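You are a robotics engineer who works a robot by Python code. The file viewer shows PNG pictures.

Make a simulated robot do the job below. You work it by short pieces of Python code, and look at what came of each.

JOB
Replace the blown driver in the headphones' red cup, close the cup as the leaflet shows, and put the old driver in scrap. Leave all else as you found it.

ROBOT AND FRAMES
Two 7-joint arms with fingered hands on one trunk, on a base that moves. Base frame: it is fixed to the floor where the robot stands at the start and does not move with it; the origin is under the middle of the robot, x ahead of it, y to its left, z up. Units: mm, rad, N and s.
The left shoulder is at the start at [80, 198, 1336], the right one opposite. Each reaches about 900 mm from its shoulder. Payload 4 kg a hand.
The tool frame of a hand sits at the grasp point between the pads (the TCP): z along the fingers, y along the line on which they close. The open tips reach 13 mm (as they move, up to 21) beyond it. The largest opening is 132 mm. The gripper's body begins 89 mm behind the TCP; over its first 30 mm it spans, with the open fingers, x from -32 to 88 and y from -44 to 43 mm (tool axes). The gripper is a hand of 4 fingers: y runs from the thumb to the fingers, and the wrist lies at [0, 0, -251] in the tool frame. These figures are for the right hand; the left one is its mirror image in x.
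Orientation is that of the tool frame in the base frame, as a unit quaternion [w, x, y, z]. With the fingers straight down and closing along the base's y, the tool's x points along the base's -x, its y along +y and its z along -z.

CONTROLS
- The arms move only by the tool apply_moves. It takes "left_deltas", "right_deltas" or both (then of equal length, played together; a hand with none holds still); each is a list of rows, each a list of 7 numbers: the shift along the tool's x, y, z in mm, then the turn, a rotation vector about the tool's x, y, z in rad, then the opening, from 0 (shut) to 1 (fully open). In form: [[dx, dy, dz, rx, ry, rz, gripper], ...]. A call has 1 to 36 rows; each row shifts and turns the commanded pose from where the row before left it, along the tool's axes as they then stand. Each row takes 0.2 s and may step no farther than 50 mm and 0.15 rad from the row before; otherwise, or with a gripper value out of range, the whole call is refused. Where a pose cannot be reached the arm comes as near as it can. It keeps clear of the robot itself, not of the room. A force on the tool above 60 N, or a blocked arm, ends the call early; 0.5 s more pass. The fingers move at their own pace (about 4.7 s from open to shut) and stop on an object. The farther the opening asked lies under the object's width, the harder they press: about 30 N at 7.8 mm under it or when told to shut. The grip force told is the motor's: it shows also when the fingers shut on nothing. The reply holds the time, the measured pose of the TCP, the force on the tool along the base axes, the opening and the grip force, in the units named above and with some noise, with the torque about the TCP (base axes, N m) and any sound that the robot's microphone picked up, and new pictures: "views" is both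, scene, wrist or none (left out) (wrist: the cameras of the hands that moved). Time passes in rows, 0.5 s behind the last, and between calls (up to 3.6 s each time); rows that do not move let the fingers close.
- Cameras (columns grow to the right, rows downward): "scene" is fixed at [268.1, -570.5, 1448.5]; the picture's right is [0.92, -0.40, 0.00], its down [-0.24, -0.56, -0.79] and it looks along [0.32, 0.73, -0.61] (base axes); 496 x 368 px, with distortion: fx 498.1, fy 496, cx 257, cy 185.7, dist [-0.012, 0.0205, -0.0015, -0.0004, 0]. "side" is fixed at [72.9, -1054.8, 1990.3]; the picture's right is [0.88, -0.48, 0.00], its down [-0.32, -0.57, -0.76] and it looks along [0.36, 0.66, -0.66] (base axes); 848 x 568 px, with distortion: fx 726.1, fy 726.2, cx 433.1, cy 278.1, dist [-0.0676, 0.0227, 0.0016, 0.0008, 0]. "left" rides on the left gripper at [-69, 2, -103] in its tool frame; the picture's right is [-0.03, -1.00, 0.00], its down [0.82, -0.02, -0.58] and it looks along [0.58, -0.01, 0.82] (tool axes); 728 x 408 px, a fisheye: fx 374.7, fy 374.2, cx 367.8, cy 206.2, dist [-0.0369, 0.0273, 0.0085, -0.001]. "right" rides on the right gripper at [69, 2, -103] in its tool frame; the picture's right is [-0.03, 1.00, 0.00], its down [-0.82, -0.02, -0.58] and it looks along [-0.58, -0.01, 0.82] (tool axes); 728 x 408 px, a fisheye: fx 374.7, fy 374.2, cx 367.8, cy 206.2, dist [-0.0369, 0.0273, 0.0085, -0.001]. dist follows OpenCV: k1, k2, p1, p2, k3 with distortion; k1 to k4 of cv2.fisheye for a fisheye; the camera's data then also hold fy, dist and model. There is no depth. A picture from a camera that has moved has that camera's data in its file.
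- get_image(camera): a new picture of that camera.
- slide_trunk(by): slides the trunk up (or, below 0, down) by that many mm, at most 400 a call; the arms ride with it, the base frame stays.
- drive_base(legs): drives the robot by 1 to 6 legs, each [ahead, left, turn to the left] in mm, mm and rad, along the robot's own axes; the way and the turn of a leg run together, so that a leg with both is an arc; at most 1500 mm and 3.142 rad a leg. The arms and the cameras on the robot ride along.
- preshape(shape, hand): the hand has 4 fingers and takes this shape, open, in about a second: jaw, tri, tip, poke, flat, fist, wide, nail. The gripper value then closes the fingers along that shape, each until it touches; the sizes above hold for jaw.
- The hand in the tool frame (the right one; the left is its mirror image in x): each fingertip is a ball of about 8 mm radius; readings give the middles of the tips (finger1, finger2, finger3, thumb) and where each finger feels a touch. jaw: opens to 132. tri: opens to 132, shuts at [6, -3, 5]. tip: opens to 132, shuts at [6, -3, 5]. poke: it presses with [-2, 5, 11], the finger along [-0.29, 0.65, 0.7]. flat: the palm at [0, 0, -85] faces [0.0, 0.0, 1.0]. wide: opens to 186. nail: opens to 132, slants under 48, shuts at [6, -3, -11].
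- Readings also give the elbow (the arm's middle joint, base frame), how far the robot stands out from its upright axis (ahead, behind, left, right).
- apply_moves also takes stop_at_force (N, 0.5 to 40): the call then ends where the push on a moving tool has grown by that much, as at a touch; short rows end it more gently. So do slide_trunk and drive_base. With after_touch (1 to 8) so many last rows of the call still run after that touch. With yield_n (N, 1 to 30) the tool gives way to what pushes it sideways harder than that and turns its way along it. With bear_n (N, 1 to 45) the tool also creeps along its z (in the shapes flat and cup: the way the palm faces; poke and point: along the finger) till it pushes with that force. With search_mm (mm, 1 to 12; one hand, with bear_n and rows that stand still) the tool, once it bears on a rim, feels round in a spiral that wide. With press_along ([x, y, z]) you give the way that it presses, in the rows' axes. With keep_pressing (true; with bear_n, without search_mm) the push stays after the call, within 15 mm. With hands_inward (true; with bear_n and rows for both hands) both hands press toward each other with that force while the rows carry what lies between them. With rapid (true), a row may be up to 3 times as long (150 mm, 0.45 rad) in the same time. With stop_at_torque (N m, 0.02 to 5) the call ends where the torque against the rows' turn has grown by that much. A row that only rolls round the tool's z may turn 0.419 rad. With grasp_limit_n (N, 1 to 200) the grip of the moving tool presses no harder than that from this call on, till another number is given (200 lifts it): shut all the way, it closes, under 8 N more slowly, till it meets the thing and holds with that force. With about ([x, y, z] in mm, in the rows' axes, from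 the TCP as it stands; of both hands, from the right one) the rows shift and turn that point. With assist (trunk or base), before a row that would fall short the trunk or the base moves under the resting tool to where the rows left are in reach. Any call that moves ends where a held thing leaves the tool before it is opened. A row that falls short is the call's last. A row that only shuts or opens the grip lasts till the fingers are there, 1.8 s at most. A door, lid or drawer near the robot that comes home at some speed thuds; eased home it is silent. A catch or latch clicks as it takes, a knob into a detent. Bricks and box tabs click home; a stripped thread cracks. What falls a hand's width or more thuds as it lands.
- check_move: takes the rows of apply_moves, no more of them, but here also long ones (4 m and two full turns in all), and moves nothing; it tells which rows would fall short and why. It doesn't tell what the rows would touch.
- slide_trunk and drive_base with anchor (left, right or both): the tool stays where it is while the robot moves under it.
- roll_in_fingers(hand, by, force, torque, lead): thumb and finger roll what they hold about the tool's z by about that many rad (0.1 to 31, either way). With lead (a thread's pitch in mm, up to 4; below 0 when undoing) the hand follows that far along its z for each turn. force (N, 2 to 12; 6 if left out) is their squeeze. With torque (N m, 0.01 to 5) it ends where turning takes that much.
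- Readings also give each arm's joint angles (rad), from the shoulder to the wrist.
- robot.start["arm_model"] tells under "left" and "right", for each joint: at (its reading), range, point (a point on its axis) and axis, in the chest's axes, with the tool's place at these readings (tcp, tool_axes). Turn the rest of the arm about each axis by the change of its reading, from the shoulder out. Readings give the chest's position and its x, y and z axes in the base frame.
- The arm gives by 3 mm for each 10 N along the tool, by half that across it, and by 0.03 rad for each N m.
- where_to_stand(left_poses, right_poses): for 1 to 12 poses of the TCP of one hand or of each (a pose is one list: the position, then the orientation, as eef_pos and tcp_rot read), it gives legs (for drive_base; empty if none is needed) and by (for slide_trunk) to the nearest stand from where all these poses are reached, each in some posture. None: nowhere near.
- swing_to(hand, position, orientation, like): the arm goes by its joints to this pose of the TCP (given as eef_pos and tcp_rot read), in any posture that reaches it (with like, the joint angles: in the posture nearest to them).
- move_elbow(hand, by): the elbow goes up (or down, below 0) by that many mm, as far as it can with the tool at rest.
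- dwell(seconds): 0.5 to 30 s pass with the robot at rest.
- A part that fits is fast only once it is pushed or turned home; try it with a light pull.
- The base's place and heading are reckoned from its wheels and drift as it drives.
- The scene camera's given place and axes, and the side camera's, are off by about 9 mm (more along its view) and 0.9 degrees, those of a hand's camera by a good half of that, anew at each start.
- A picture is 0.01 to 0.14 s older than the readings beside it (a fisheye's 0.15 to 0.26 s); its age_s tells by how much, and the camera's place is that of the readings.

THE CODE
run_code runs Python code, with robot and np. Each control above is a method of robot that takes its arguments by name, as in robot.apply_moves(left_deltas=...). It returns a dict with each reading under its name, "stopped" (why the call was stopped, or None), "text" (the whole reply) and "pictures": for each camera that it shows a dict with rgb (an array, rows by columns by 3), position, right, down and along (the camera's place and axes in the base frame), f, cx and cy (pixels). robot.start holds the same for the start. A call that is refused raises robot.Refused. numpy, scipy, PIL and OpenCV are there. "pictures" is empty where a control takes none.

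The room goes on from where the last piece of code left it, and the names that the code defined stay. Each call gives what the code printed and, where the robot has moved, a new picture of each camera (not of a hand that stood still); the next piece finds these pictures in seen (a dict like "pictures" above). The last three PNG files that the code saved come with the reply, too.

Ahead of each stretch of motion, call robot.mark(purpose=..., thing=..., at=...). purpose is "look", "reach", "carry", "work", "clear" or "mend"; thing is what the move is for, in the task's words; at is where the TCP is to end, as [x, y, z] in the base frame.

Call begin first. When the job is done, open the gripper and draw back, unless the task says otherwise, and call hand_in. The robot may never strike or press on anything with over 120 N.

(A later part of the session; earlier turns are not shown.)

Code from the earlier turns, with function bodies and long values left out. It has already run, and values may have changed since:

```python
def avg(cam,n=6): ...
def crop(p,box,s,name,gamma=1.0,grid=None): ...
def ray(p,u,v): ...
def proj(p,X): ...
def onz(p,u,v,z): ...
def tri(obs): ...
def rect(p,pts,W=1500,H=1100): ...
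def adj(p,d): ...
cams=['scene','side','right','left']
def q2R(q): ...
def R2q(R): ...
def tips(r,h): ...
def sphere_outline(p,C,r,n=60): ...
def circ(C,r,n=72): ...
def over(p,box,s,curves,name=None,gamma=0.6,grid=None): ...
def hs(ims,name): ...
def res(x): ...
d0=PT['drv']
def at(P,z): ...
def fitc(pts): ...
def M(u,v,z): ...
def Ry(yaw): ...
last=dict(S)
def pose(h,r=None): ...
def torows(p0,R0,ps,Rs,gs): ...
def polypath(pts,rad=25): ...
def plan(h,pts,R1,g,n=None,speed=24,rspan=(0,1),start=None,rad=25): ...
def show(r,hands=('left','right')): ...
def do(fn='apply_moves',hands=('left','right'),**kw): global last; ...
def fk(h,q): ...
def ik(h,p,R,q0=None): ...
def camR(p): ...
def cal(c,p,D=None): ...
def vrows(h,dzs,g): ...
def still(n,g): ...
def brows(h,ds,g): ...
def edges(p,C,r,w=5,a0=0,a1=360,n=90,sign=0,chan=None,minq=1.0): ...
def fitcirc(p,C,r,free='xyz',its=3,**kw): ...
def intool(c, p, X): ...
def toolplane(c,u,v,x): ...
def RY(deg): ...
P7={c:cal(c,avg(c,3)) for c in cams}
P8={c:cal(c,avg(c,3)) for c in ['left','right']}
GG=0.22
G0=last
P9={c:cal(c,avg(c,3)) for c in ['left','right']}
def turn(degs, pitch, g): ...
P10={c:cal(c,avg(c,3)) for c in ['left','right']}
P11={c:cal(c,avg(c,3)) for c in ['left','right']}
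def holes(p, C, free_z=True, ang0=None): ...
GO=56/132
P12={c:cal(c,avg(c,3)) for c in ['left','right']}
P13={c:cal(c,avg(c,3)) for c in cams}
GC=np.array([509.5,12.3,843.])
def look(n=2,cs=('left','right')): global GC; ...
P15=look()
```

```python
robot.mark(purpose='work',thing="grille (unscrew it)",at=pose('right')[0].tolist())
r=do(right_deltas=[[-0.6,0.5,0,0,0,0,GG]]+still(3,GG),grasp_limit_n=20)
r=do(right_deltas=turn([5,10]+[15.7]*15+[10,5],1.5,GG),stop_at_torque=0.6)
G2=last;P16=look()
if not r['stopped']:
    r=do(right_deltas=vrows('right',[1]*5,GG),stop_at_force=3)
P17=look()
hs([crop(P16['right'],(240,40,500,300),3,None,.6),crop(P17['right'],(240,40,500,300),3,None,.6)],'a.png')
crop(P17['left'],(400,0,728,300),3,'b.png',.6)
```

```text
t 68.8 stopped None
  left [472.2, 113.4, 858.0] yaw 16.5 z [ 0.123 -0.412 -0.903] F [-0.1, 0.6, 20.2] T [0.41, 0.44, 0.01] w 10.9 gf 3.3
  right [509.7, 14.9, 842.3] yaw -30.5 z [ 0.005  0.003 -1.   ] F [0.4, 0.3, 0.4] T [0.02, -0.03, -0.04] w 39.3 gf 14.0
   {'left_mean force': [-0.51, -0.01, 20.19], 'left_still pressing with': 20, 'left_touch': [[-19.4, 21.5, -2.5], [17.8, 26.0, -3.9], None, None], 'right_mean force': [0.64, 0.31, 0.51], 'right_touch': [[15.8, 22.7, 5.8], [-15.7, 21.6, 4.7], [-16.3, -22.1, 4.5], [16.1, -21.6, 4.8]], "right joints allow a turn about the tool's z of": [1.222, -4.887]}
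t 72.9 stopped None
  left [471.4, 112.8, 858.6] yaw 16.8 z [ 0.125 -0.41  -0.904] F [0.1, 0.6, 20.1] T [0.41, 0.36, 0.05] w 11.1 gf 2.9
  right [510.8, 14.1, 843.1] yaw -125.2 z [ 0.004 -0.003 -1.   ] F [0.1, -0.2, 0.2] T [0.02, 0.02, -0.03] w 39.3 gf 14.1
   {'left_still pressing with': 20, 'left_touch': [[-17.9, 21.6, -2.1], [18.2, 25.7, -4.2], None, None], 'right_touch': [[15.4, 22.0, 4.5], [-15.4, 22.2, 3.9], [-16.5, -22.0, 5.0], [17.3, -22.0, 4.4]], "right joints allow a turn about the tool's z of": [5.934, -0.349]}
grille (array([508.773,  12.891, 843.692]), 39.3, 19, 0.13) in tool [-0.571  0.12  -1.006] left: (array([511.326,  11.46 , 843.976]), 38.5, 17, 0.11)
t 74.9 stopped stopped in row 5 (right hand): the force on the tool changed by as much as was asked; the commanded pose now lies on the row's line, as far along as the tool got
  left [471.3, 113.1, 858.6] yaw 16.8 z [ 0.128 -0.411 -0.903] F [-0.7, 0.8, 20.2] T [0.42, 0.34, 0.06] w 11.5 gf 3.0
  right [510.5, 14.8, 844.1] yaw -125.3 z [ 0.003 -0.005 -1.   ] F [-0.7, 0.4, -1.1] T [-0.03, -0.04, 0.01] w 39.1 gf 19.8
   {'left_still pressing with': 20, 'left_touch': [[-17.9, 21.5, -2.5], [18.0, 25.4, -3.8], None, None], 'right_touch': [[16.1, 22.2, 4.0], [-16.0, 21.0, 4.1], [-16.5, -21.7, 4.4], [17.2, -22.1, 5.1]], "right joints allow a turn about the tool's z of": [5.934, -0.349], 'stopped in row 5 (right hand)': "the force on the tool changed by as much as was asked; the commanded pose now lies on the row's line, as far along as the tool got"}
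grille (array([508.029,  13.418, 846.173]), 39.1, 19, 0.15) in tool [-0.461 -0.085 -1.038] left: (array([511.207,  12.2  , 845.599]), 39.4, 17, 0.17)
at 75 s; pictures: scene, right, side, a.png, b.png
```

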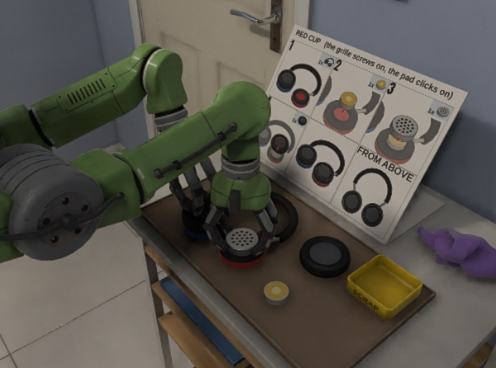

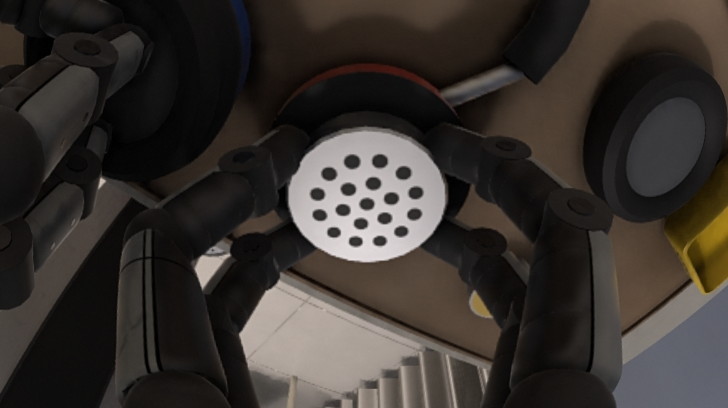

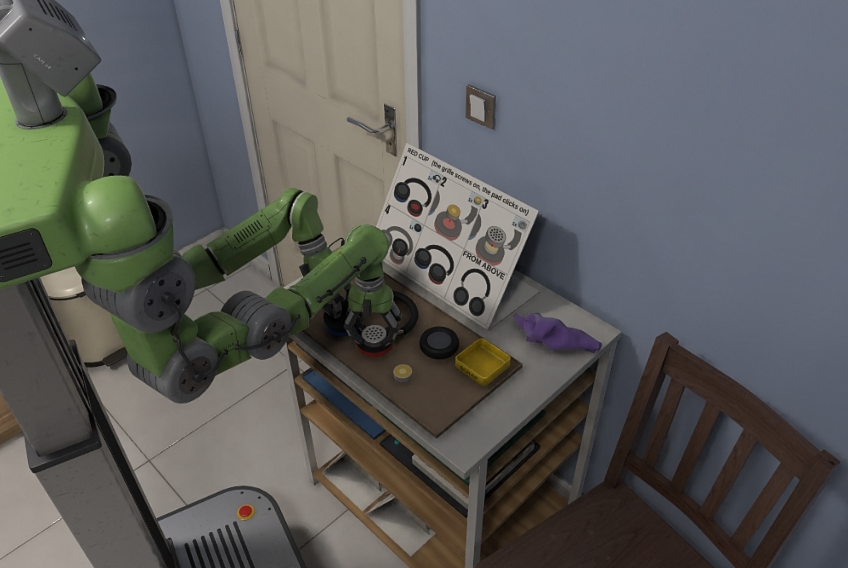

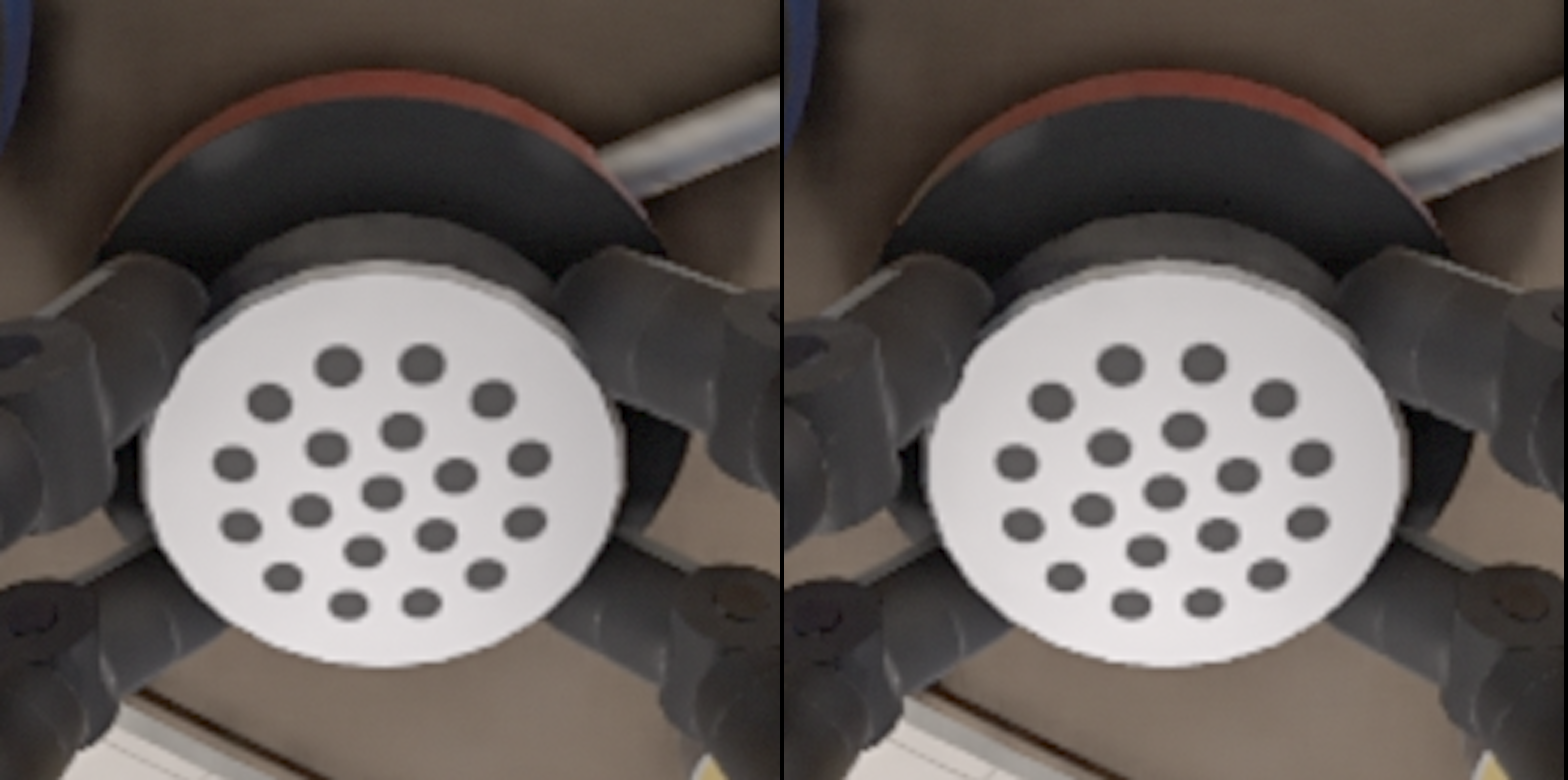

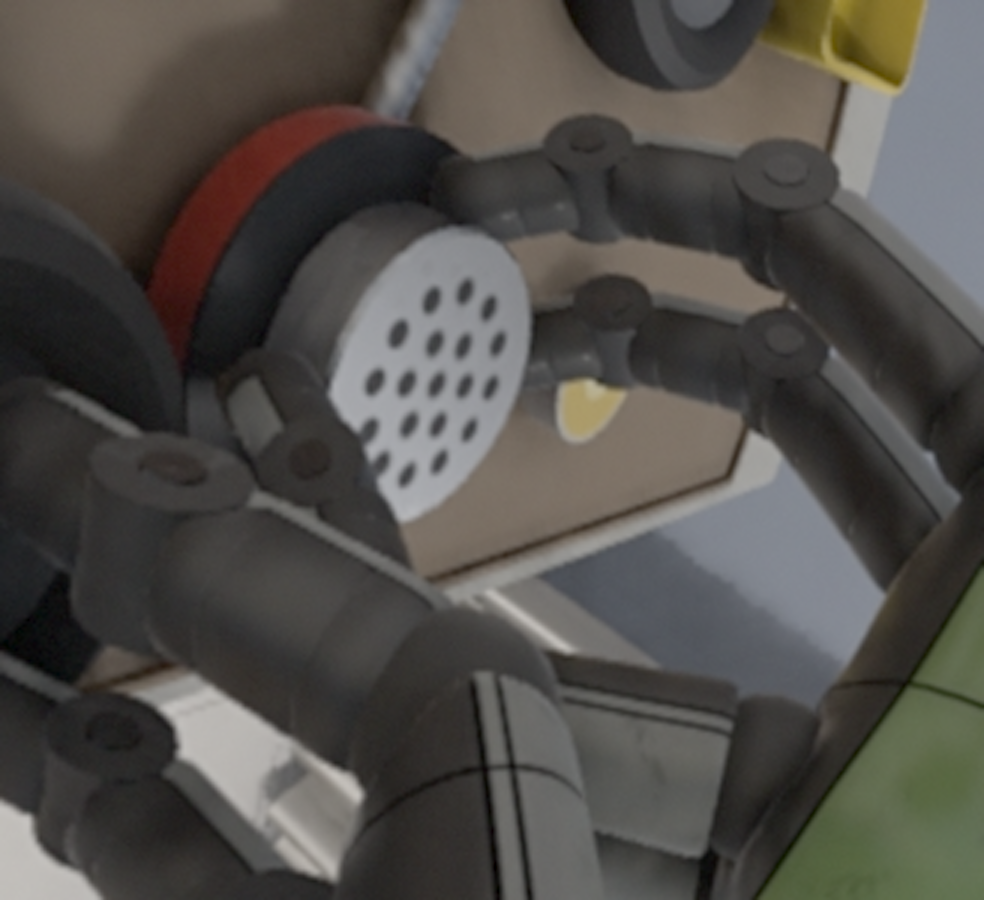

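```python
GO=63/132
robot.mark(purpose='work',thing="grille (unscrew it)",at=(pose('right')[0]-[0,0,1]).tolist())
r=do(right_deltas=vrows('right',[-1.5,-1.5],GG)+still(2,GO)+turn([-5,-10]+[-15.7]*15+[-10,-5],0,GO))
P18=look()
def cupfit(P,C):
    f=fitcirc(P['right'],C,42.0,free='xyz',sign=1,chan=[1,0,0],w=8);return f,intool('right',P['right'],f[0])
print(cupfit(P8,np.array([502.8,11,828])),cupfit(P15,np.array([511,12.3,828])),cupfit(P18,np.array([511,12.3,828])))
hs([crop(P8['right'],(240,40,500,300),3,None,.6),crop(P18['right'],(240,40,500,300),3,None,.6)],'a.png')
```

```text
t 81.2 stopped None
  left [473.3, 114.2, 857.8] yaw 16.4 z [ 0.12  -0.412 -0.903] F [-0.6, -0.5, 21.4] T [0.41, 0.49, -0.09] w 11.0 gf 2.8
  right [510.1, 14.2, 841.3] yaw -30.5 z [ 0.004  0.005 -1.   ] F [0.6, 2.2, 0.8] T [0.02, 0.02, 0.04] w 63.6 gf 0.1
   {'left_still pressing with': 20, 'left_touch': [[-18.7, 21.8, -3.2], [18.4, 25.3, -4.9], None, None], 'right_touch': [[13.4, 42.1, 14.2], [-16.8, 33.4, 4.8], None, None], "right joints allow a turn about the tool's z of": [1.222, -4.887]}
grille (array([509.286,  17.075, 846.721]), 3.1, 16, 5.15) in tool [ 1.528  2.89  -2.768] left: None
((array([503.981,  10.215, 826.098]), 42.0, 0.178700702285866, 74), array([-0.24 , -0.05 , 18.425])) ((array([511.384,  12.135, 825.808]), 42.0, 0.18597518723250062, 60), array([-1.097,  0.762, 18.03 ])) ((array([510.822,  12.653, 826.7  ]), 42.0, 0.36839919003111277, 29), array([-2.022, -0.293, 17.233]))
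at 81 s; pictures: scene, right, side, a.png
```

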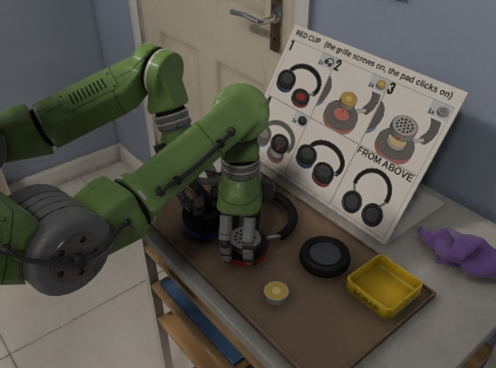

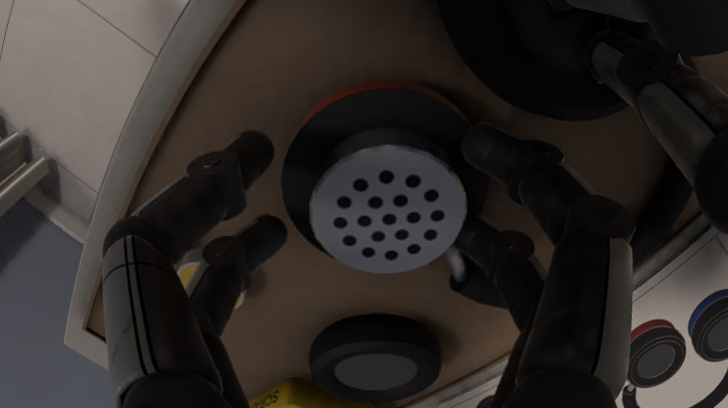

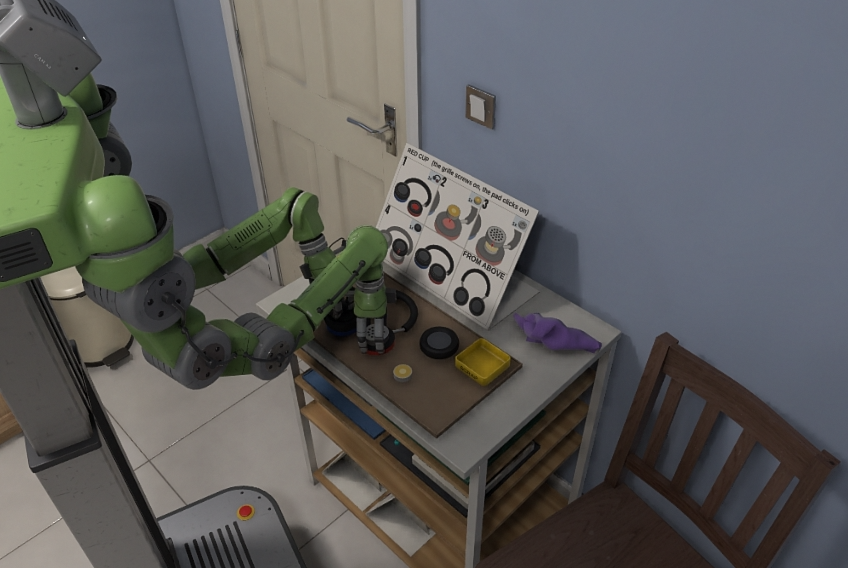

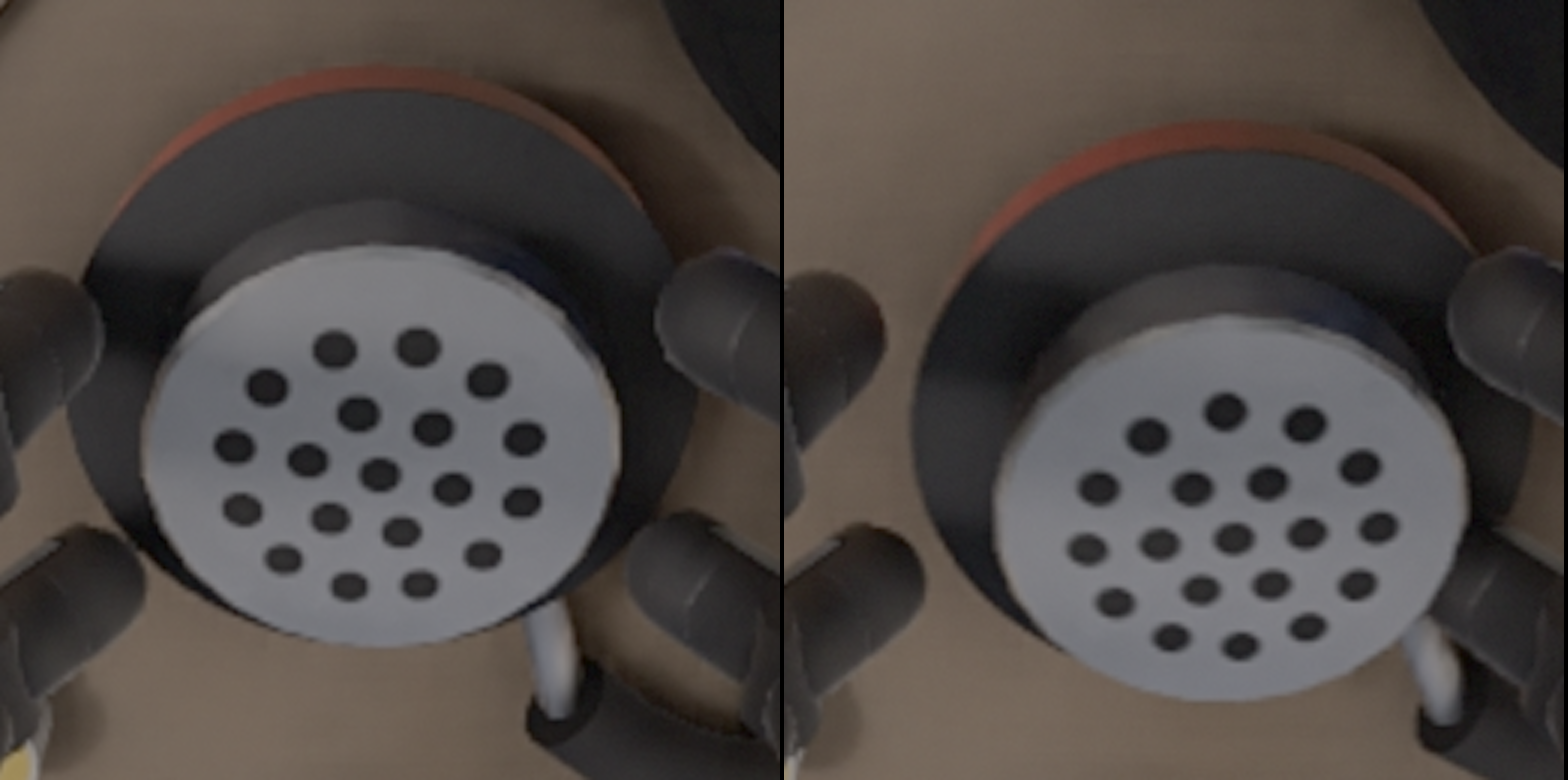

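```python
GC=np.array([520.,17,844]);h=holes(P18['right'],GC);it=intool('right',P18['right'],h[0]);print(h,it)
robot.mark(purpose='mend',thing="headphones' red cup (back to its place)",at=[503,12.5,844])
r=do(right_deltas=[[0,0,-2,0,0,0,GO]]+[[it[0]/3,it[1]/3,-0.3,0,0,0,GO]]*3)
P19=look();h=holes(P19['right'],GC);it=intool('right',P19['right'],h[0])
assert np.hypot(it[0],it[1])<4
r=do(right_deltas=[[it[0],it[1],0,0,0,0,GG]]+still(3,GG),grasp_limit_n=20)
p=pose('right')[0]
r=do(right_deltas=plan('right',[at([511.5,14.3],p[2]),at([503,12.3],p[2])],None,GG,n=6),stop_at_force=10)
GC=np.array([503.,11,844]);P20=look()
```

```text
(array([519.114,  17.075, 845.415]), 3.1, 19, 0.12) [-6.941  7.863 -1.418]
t 82.6 stopped None
  left [473.2, 114.0, 857.8] yaw 16.4 z [ 0.122 -0.412 -0.903] F [0.4, 0.5, 20.9] T [0.41, 0.39, -0.02] w 11.0 gf 3.0
  right [520.2, 18.0, 844.6] yaw -30.6 z [ 0.002  0.006 -1.   ] F [0.5, 0.0, -0.1] T [-0.03, 0.02, -0.05] w 63.2 gf 0.2
   {'left_still pressing with': 20, 'left_touch': [[-19.5, 22.1, -2.7], [18.0, 26.2, -4.1], None, None], "right joints allow a turn about the tool's z of": [1.222, -4.887]}
grille (array([517.72 ,  16.098, 843.936]), 1.9, 19, 0.12) in tool [ 1.7   -2.077  1.493] left: (array([511.859,  31.713, 850.29 ]), 0.3, 5, 1.07)
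t 84.6 stopped None
  left [472.8, 114.0, 857.8] yaw 16.6 z [ 0.126 -0.409 -0.904] F [-0.1, 0.9, 21.4] T [0.43, 0.39, 0.01] w 10.9 gf 2.2
  right [517.5, 16.7, 843.8] yaw -30.3 z [ 0.003  0.003 -1.   ] F [-1.0, -0.2, -0.2] T [0.01, 0.04, 0.01] w 40.4 gf 20.6
   {'left_mean force': [0.25, 0.82, 21.2], 'left_still pressing with': 20, 'left_touch': [[-19.3, 21.7, -3.5], [18.6, 25.5, -5.6], None, None], 'right_mean force': [-0.39, 0.07, 0.28], 'right_touch': [[16.0, 23.8, 4.9], [-14.7, 21.8, 4.5], [-14.9, -23.1, 4.1], [15.5, -22.4, 3.9]], "right joints allow a turn about the tool's z of": [1.222, -4.887]}
t 86.2 stopped None
  left [470.8, 113.3, 856.8] yaw 16.4 z [ 0.125 -0.414 -0.902] F [0.5, 1.0, 18.8] T [0.42, 0.31, -0.06] w 11.0 gf 2.7
  right [503.5, 10.4, 844.4] yaw -30.5 z [ 0.001  0.004 -1.   ] F [0.8, -1.3, -0.9] T [-0.08, 0.07, -0.01] w 40.4 gf 20.4
   {'left_still pressing with': 20, 'left_touch': [[-18.0, 21.0, -3.1], [17.6, 26.2, -4.6], None, None], 'right_touch': [[16.5, 23.6, 5.2], [-15.1, 22.2, 4.5], [-15.3, -22.8, 4.4], [16.5, -23.1, 3.6]], "right joints allow a turn about the tool's z of": [1.222, -4.887]}
grille (array([503.862,   9.212, 844.835]), 1.4, 19, 0.12) in tool [-0.369 -0.047 -0.221] left: None
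at 86 s; pictures: scene, right, side
```

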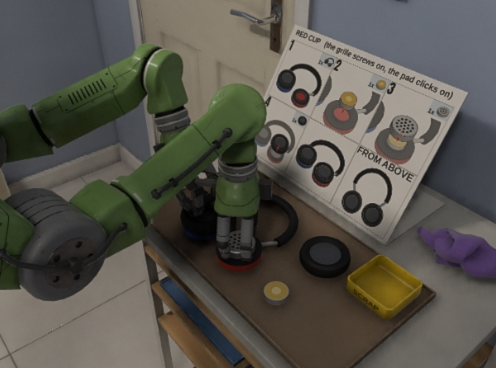

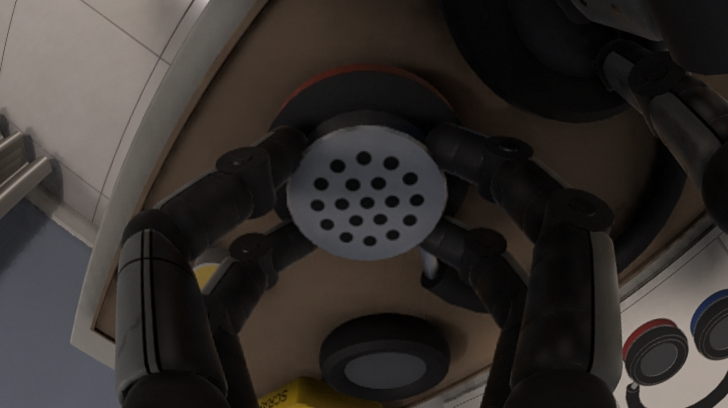

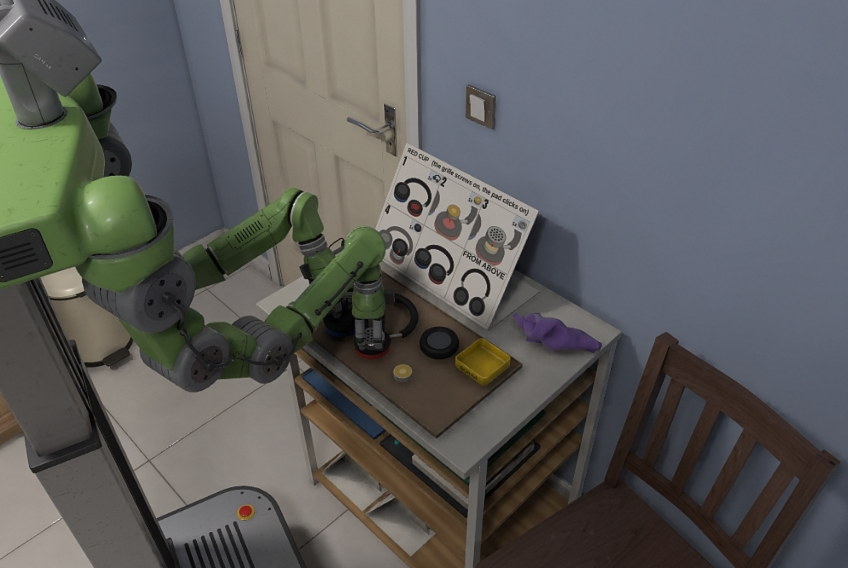

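```python
robot.mark(purpose='work',thing="grille (unscrew it)",at=(pose('right')[0]+[0,0,2]).tolist())
r=do(right_deltas=turn([5,10]+[15.7]*15+[10,5],2.5,GG),stop_at_torque=0.6)
G3=last;P21=look()
if not r['stopped']:
    r=do(right_deltas=vrows('right',[1]*4,GG),stop_at_force=2.5)
P22=look()
for P in (P20,P21,P22): print(cupfit(P,at(holes(P['right'],GC)[0],827)))
hs([crop(P21['right'],(240,40,500,300),3,None,.6),crop(P22['right'],(240,40,500,300),3,None,.6)],'a.png')
crop(P22['left'],(400,0,728,300),3,'b.png',.6)
```

```text
t 90.8 stopped None
  left [470.6, 113.0, 856.5] yaw 16.7 z [ 0.127 -0.413 -0.902] F [1.5, 1.1, 18.7] T [0.38, 0.3, -0.03] w 11.2 gf 2.6
  right [503.6, 11.2, 846.4] yaw -125.0 z [ 0.004  0.002 -1.   ] F [0.2, -2.4, 0.2] T [-0.01, 0.0, 0.0] w 40.5 gf 20.1
   {'left_still pressing with': 20, 'left_touch': [[-18.8, 20.5, -3.5], [18.8, 25.7, -5.3], None, None], 'right_touch': [[16.3, 23.5, 5.6], [-15.4, 21.8, 4.0], [-15.5, -23.1, 3.4], [15.6, -23.2, 4.8]], "right joints allow a turn about the tool's z of": [5.934, -0.349]}
grille (array([501.62 ,  11.191, 846.715]), 27.3, 19, 0.14) in tool [-0.523  0.113 -0.254] left: (array([502.784,   7.823, 845.935]), 57.3, 18, 2.43)
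t 92.5 stopped None
  left [470.5, 113.0, 856.5] yaw 16.7 z [ 0.127 -0.413 -0.902] F [-0.6, 0.3, 19.4] T [0.36, 0.33, -0.01] w 10.7 gf 2.7
  right [503.3, 11.8, 850.5] yaw -125.1 z [ 0.009  0.005 -1.   ] F [-0.4, 0.0, -0.2] T [0.02, 0.02, 0.01] w 40.5 gf 19.9
   {'left_still pressing with': 20, 'left_touch': [[-17.8, 21.2, -2.8], [19.1, 26.1, -4.9], None, None], 'right_touch': [[15.6, 24.7, 5.3], [-14.6, 21.8, 4.0], [-14.7, -22.8, 4.8], [15.7, -22.8, 4.7]], "right joints allow a turn about the tool's z of": [5.934, -0.349]}
grille (array([512.105,  18.193, 857.411]), 26.5, 19, 6.97) in tool [11.36   3.971 -6.512] left: (array([503.893,  24.305, 854.278]), 27.1, 15, 2.79)
((array([504.211,   8.817, 825.955]), 42.0, 0.1799830959641895, 51), array([-0.887, -0.301, 18.656]))
((array([501.401,  10.543, 825.448]), 42.0, 0.22554074032069238, 64), array([-1.291,  0.225, 21.008]))
((array([510.31 ,  15.441, 827.436]), 42.0, 0.5514112500550681, 43), array([ 7.925,  3.977, 23.445]))
at 93 s; pictures: scene, right, side, a.png, b.png
```

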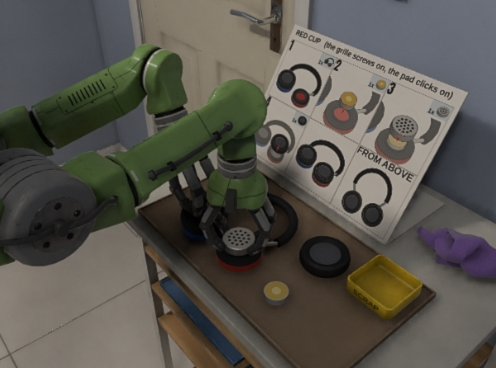

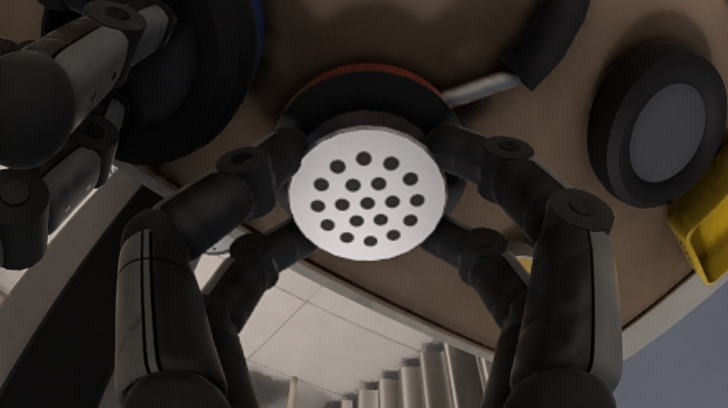

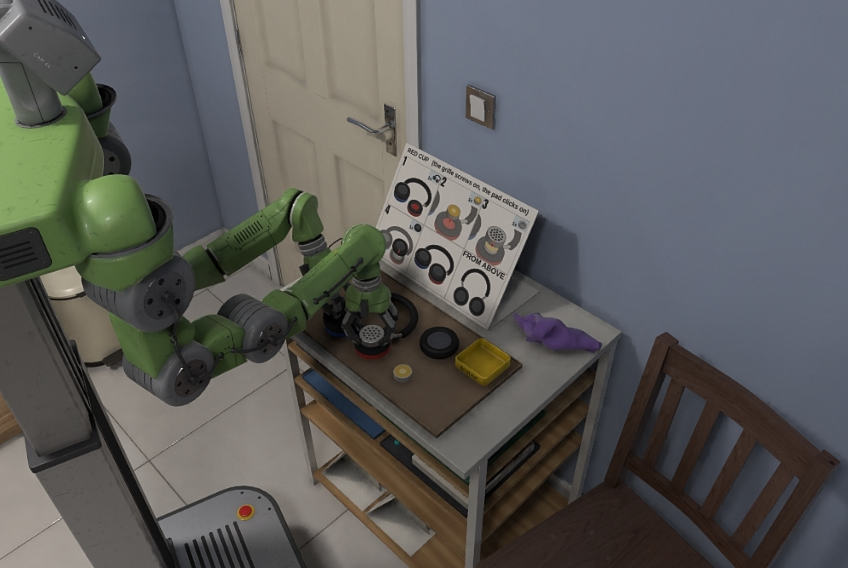

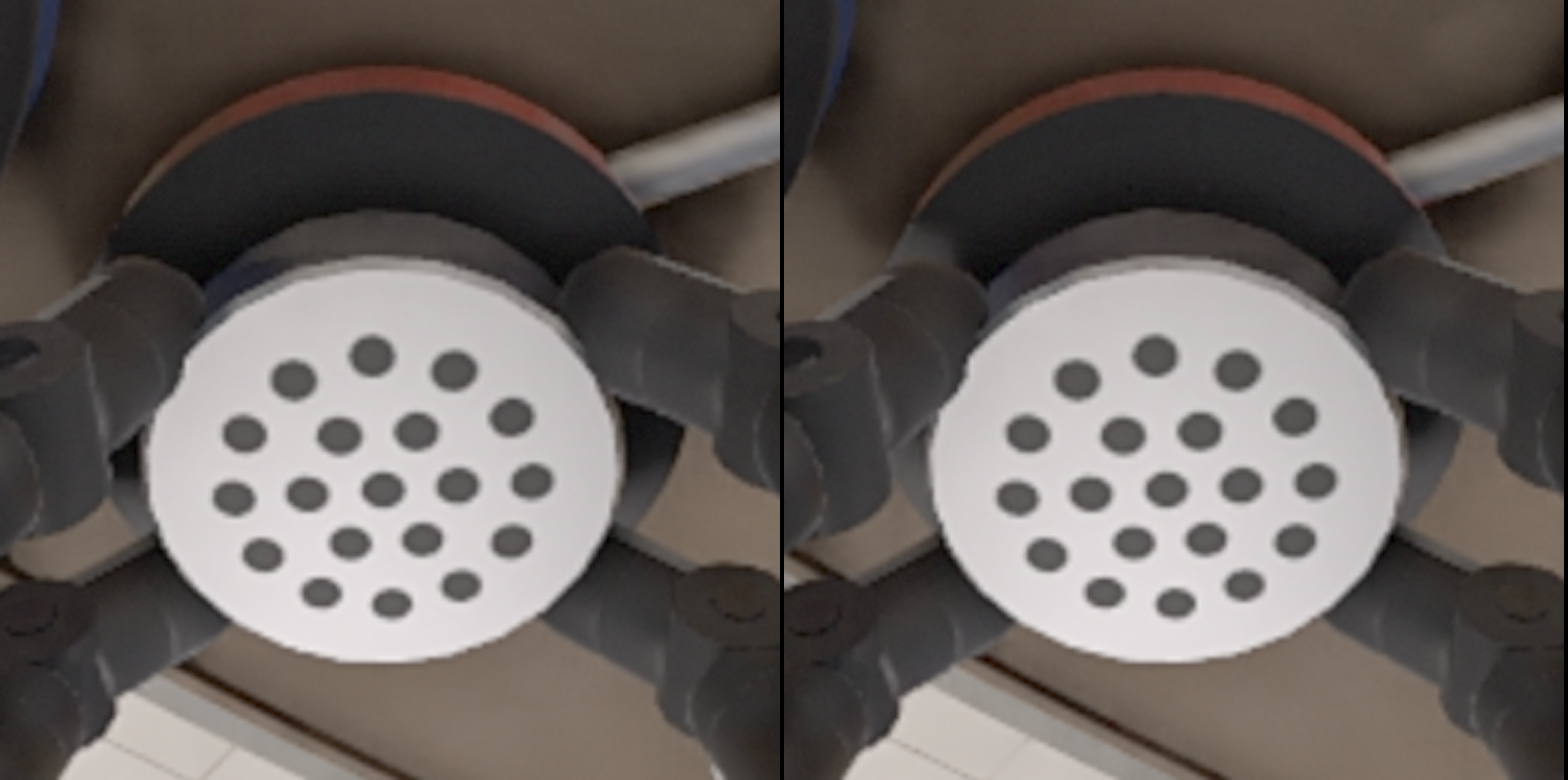

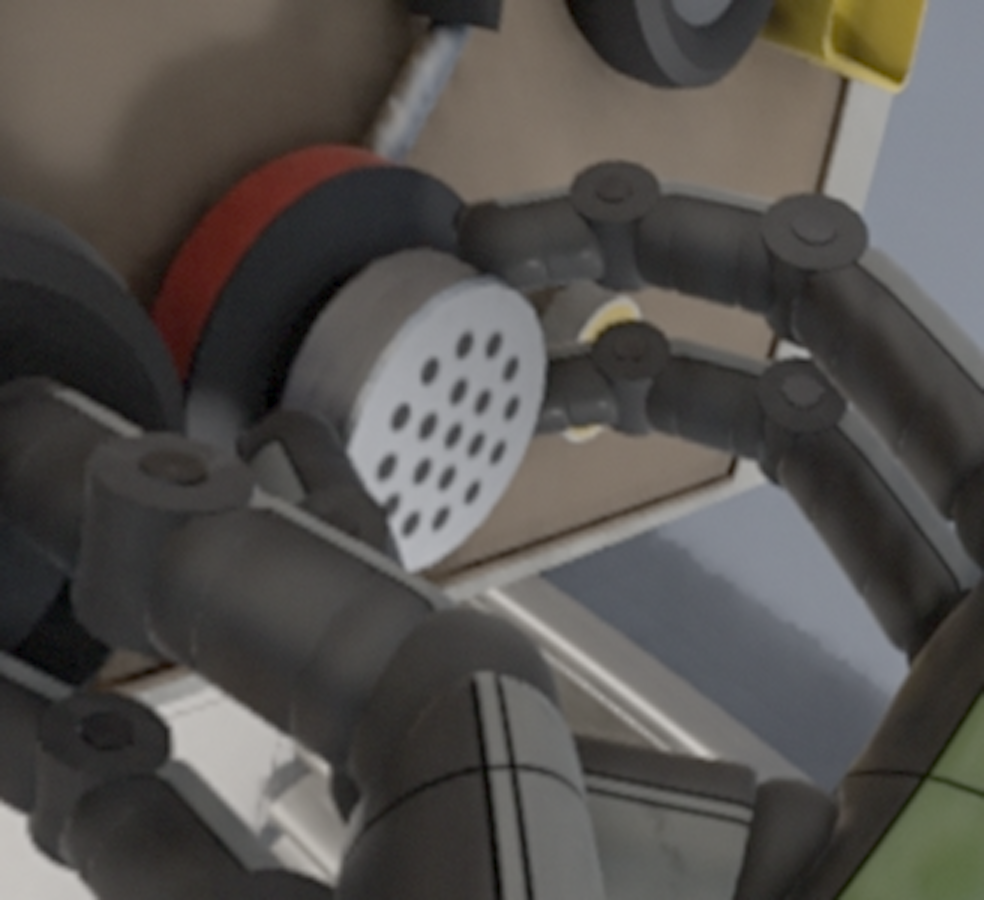

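```python
GPARK=M(5,-190,0)
robot.mark(purpose='carry',thing="grille (set it aside)",at=at(GPARK,822).tolist())
p=pose('right')[0]
rows=plan('right',[at(p,888),at(GPARK,880),at(GPARK,830)],RY(120),GG,n=24,rspan=(0.08,0.92),rad=20)
print(np.abs(np.array(rows)).max(0))
t=robot.check_move(right_deltas=rows)['text'];print(t)
r=do(right_deltas=rows)
if not r['stopped']:
    r=do(right_deltas=vrows('right',[-2]*7,GG),stop_at_force=2.5)
GSET=last
P23={c:cal(c,avg(c,4)) for c in cams}
crop(P23['left'],(420,0,680,200),6,'a.png',.6,20)
hs([crop(P23['scene'],(190,200,330,310),6,None,.6,20),crop(P23['side'],(330,300,440,390),7,None,.6,20)],'b.png')
h=holes(P23['right'],pose('right')[0]);print(h,intool('right',P23['right'],h[0]))
```

```text
[ 8.845 16.213 11.262  0.     0.001  0.128  0.22 ]
every row is in reach
right fingertips at the last pose, as now bent (base frame): [[553.0, -200.0, 826.0], [528.0, -174.0, 827.0], [564.0, -137.0, 826.0], [592.0, -161.0, 826.0]]
t 98.1 stopped None
  left [471.1, 114.0, 858.4] yaw 16.7 z [ 0.127 -0.413 -0.902] F [0.4, -0.5, 19.4] T [0.35, 0.35, -0.02] w 10.8 gf 2.8
  right [558.7, -168.6, 829.6] yaw 136.5 z [-0.002 -0.006 -1.   ] F [0.3, -0.3, -0.3] T [0.01, 0.0, 0.02] w 40.4 gf 20.3
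   {'left_still pressing with': 20, 'left_touch': [[-18.6, 21.0, -3.0], [19.3, 25.4, -5.1], None, None], 'right_touch': [[16.3, 24.7, 4.8], [-14.2, 22.1, 4.7], [-14.7, -22.7, 4.1], [15.7, -23.2, 3.1]], "right joints allow a turn about the tool's z of": [4.538, -1.571]}
t 99.9 stopped stopped in row 6 (right hand): the force on the tool changed by as much as was asked; the commanded pose now lies on the row's line, as far along as the tool got
  left [471.0, 113.9, 858.4] yaw 16.7 z [ 0.127 -0.413 -0.902] F [-0.4, 0.1, 19.9] T [0.39, 0.34, -0.03] w 10.9 gf 3.1
  right [558.1, -167.8, 822.7] yaw 136.5 z [-0.002 -0.006 -1.   ] F [0.7, 0.5, 0.2] T [-0.01, -0.01, 0.02] w 40.4 gf 20.0
   {'left_still pressing with': 20, 'left_touch': [[-18.0, 20.9, -3.8], [19.0, 25.2, -4.7], None, None], 'right_touch': [[15.9, 23.7, 4.7], [-15.6, 22.0, 4.9], [-14.7, -22.8, 3.7], [14.8, -21.8, 3.5]], "right joints allow a turn about the tool's z of": [4.363, -1.571], 'stopped in row 6 (right hand)': "the force on the tool changed by as much as was asked; the commanded pose now lies on the row's line, as far along as the tool got"}
(array([ 558.184, -167.294,  823.099]), 49.1, 19, 0.16) [-0.405  0.09  -0.453]
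at 101 s; pictures: scene, right, side, a.png, b.png
```

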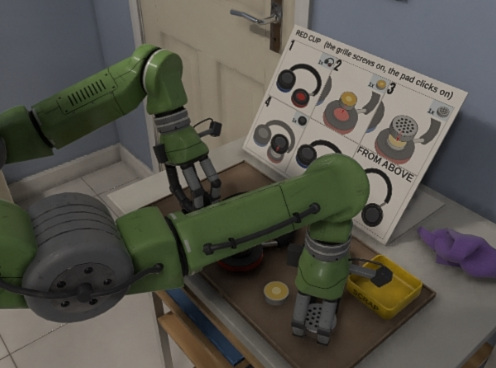

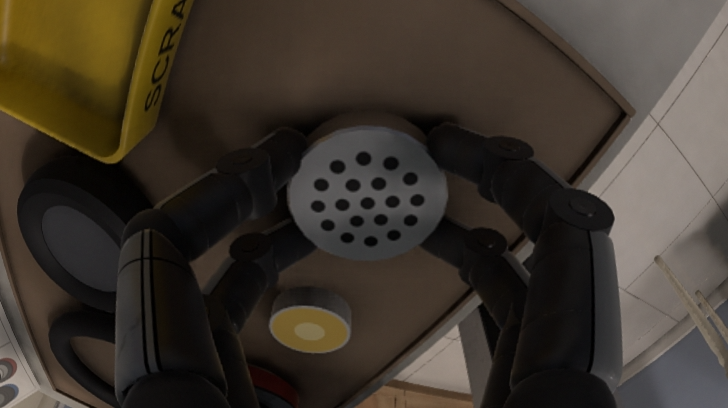

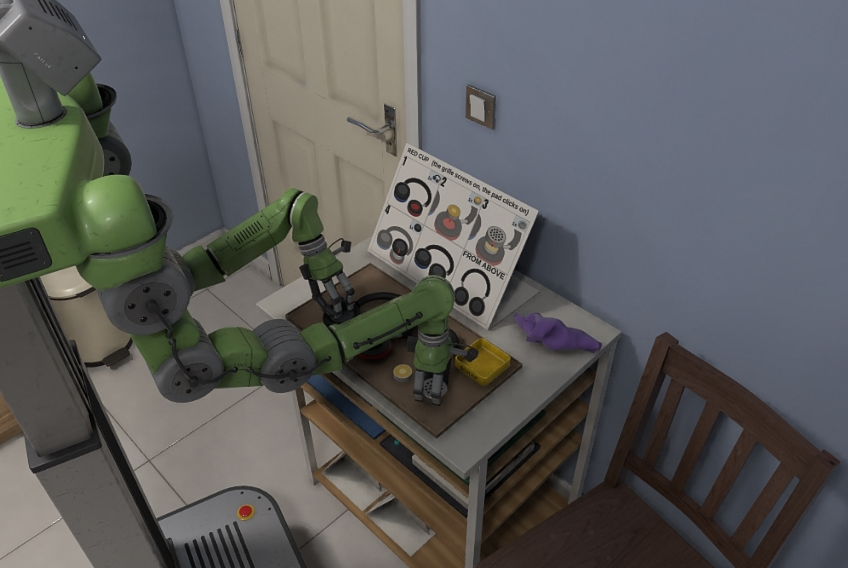

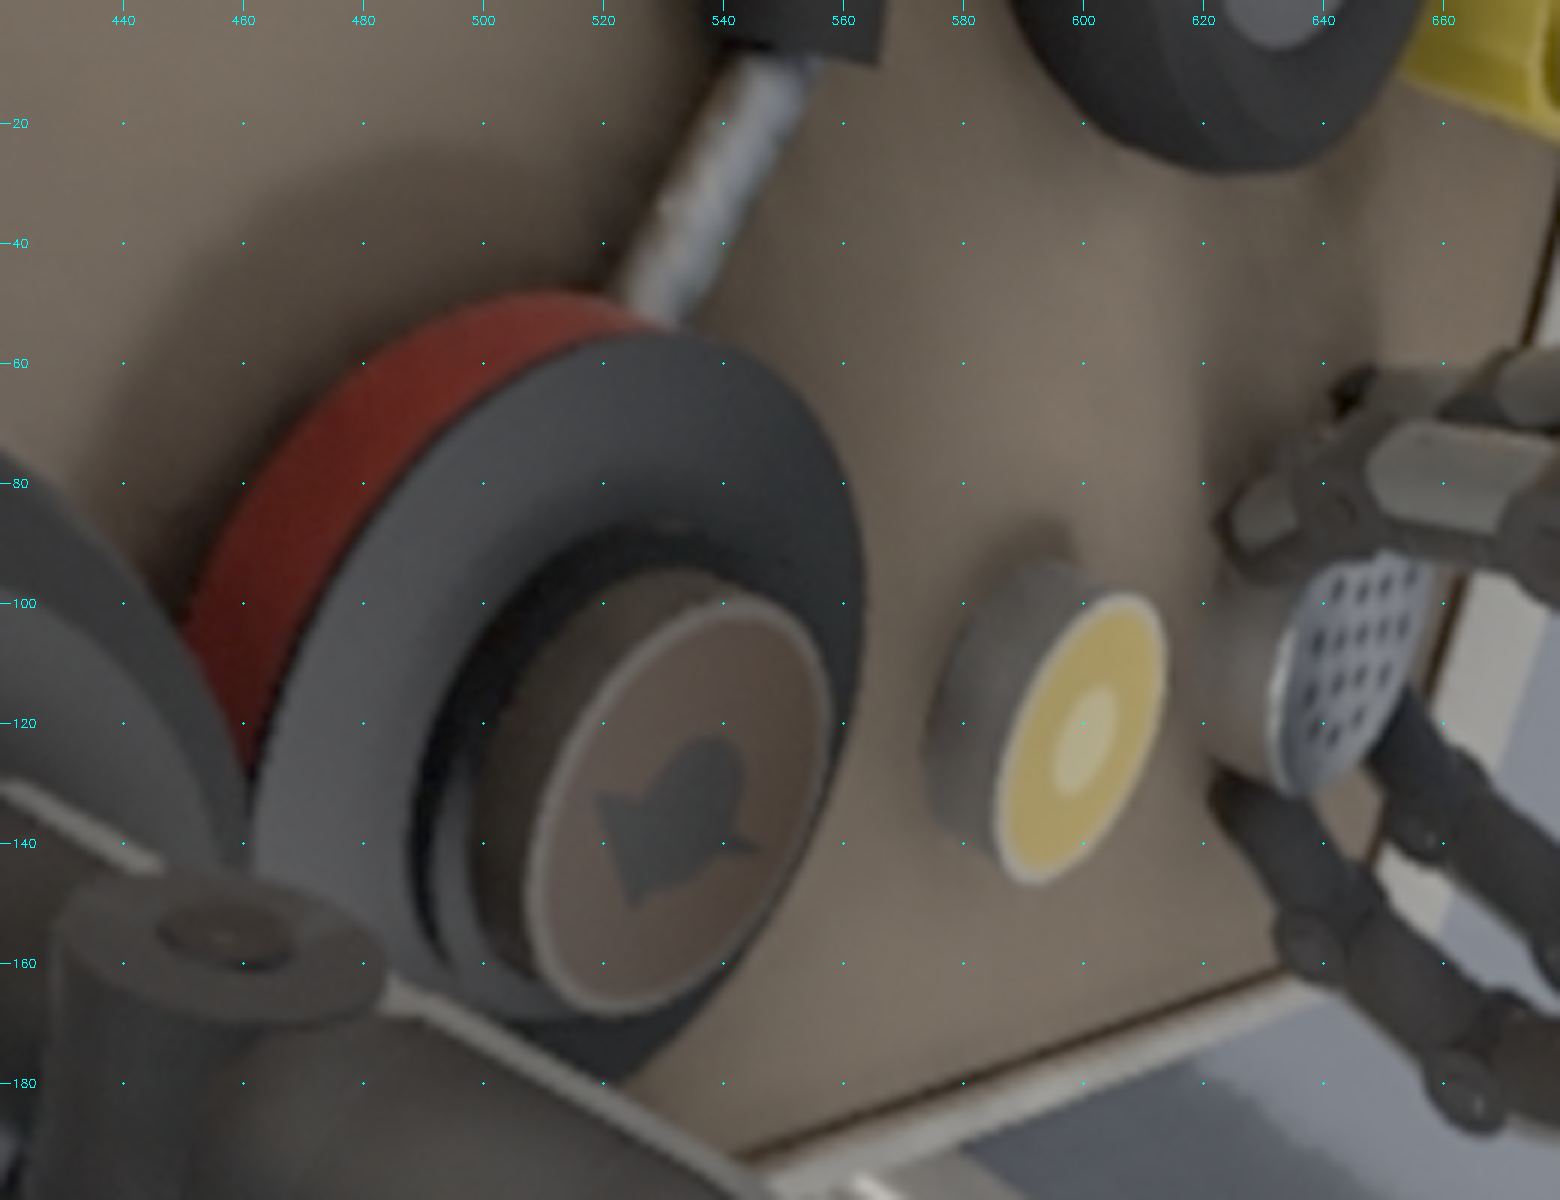

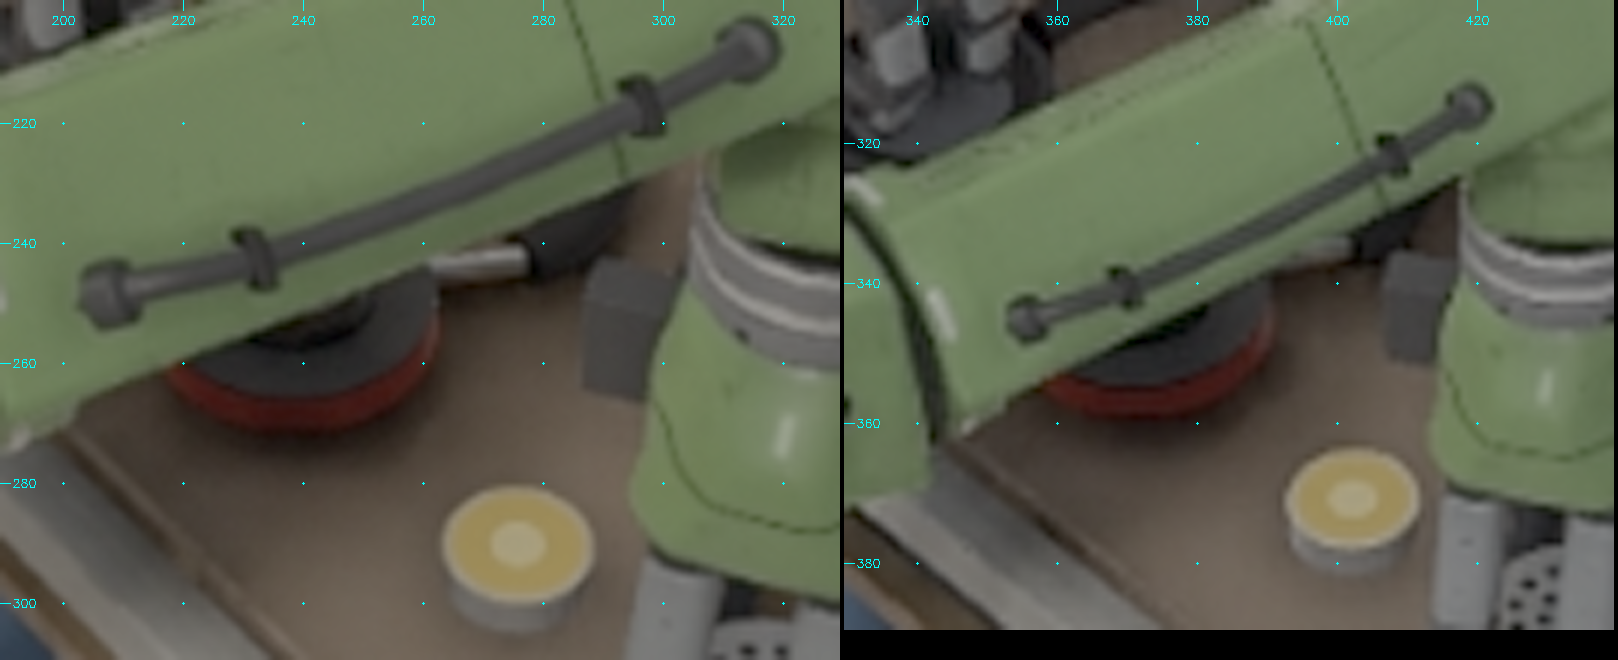

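```python
GRC=h[0]
fb=fitcirc(P23['left'],np.array([502,9,827.]),42,free='xyz',sign=1,chan=[1,-0.7,0],a0=-120,a1=100,w=8);print(fb)
fd=fitcirc(P23['left'],at(fb[0],839),20,free='xyz',sign=-1,w=6);print(fd)
fn=fitcirc(P23['left'],d0,20,free='xyz',sign=-1,w=6);print(fn, fitcirc(P23['left'],d0,20,free='xyr',sign=-1,w=6))
print(fitcirc(P23['right'],d0,20,free='xyz',sign=-1,w=8),fitcirc(P10['right'],d0,20,free='xyz',sign=-1,w=8))
cur=[circ(fb[0],42),circ(fd[0],20),circ(at(fb[0],fb[0][2]+3),24),circ(fb[0],24),circ(at(fb[0],fb[0][2]+3),20)]
over(P23['left'],(440,40,580,190),8,cur,'a.png')
robot.mark(purpose='clear',thing="grille",at=pose('right')[0].tolist())
r=do(right_deltas=still(2,56/132),hands=['right'])
CUP=np.array([502.8,10.5,0])
robot.mark(purpose='reach',thing="old driver",at=at(CUP,862).tolist())
p=pose('right')[0]
rows=plan('right',[at(p,868),at(CUP,880),at(CUP,862)],RY(90),56/132,n=16,rad=25,rspan=(0.1,0.9))
for i,row in enumerate(rows):
    if i>=5: row[6]=42/132
r=do(right_deltas=rows)
P24={c:cal(c,avg(c,3)) for c in cams}
print(cupfit(P24,at(CUP,826)));f=fitcirc(P24['right'],at(CUP,839),20,sign=-1,w=8);print(f,intool('right',P24['right'],f[0]))
over(P24['right'],(250,50,490,270),5,[circ(f[0],20)],'b.png',.5)
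print(r['right_fingertips'])
```

```text
(array([502.021,  12.49 , 828.745]), 42, 0.16056830168445657, 90)
(array([503.585,  13.   , 841.061]), 20, 0.17990333295840344, 90)
(array([524.321, -91.147, 824.022]), 20, 0.14682238395728398, 90) (array([524.314, -94.059, 822.624]), np.float64(20.21418703812341), 0.15004754129414266, 90)
(array([524.633, -94.192, 822.677]), 20, 0.11704819975284941, 90) (array([524.605, -95.794, 822.144]), 20, 0.060984272570134834, 89)
t 102.5 stopped None
  right [557.8, -168.7, 823.1] yaw 136.6 z [-0.002 -0.006 -1.   ] F [-0.5, 0.6, 2.6] T [0.07, -0.02, 0.02] w 58.2 gf 0.0
   {'left_mean force': [0.2, 0.13, 18.97], 'left_still pressing with': 20, 'left_touch': [[-17.9, 20.9, -3.1], [18.6, 26.1, -5.4], None, None], 'right_mean force': [-0.3, -0.31, 1.41], 'right_touch': [None, None, [-19.0, -39.7, 14.4], None], "right joints allow a turn about the tool's z of": [4.363, -1.571]}
t 106.1 stopped None
  left [471.0, 114.1, 858.4] yaw 16.7 z [ 0.127 -0.413 -0.902] F [-0.8, 0.1, 19.3] T [0.37, 0.37, 0.04] w 10.8 gf 3.1
  right [504.1, 12.4, 859.4] yaw 106.3 z [-0.002 -0.003 -1.   ] F [0.1, -1.6, 0.6] T [0.01, -0.02, 0.04] w 42.6 gf 0.1
   {'left_still pressing with': 20, 'left_touch': [[-17.8, 20.9, -3.4], [18.6, 26.6, -4.4], None, None], "right joints allow a turn about the tool's z of": [3.665, -2.443]}
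((array([504.048,  12.36 , 825.058]), 42.0, 0.12387005324247014, 67), array([-1.005,  2.325, 36.51 ]))
(array([505.055,  10.912, 840.435]), 20, 0.099381426228355, 89) [ 0.693  1.808 21.136]
[[17.3, 28.8, 5.3], [-17.9, 29.3, 5.2], [-17.9, -29.0, 5.8], [17.9, -28.2, 4.9]]
at 107 s; pictures: scene, right, side, a.png, b.png
```

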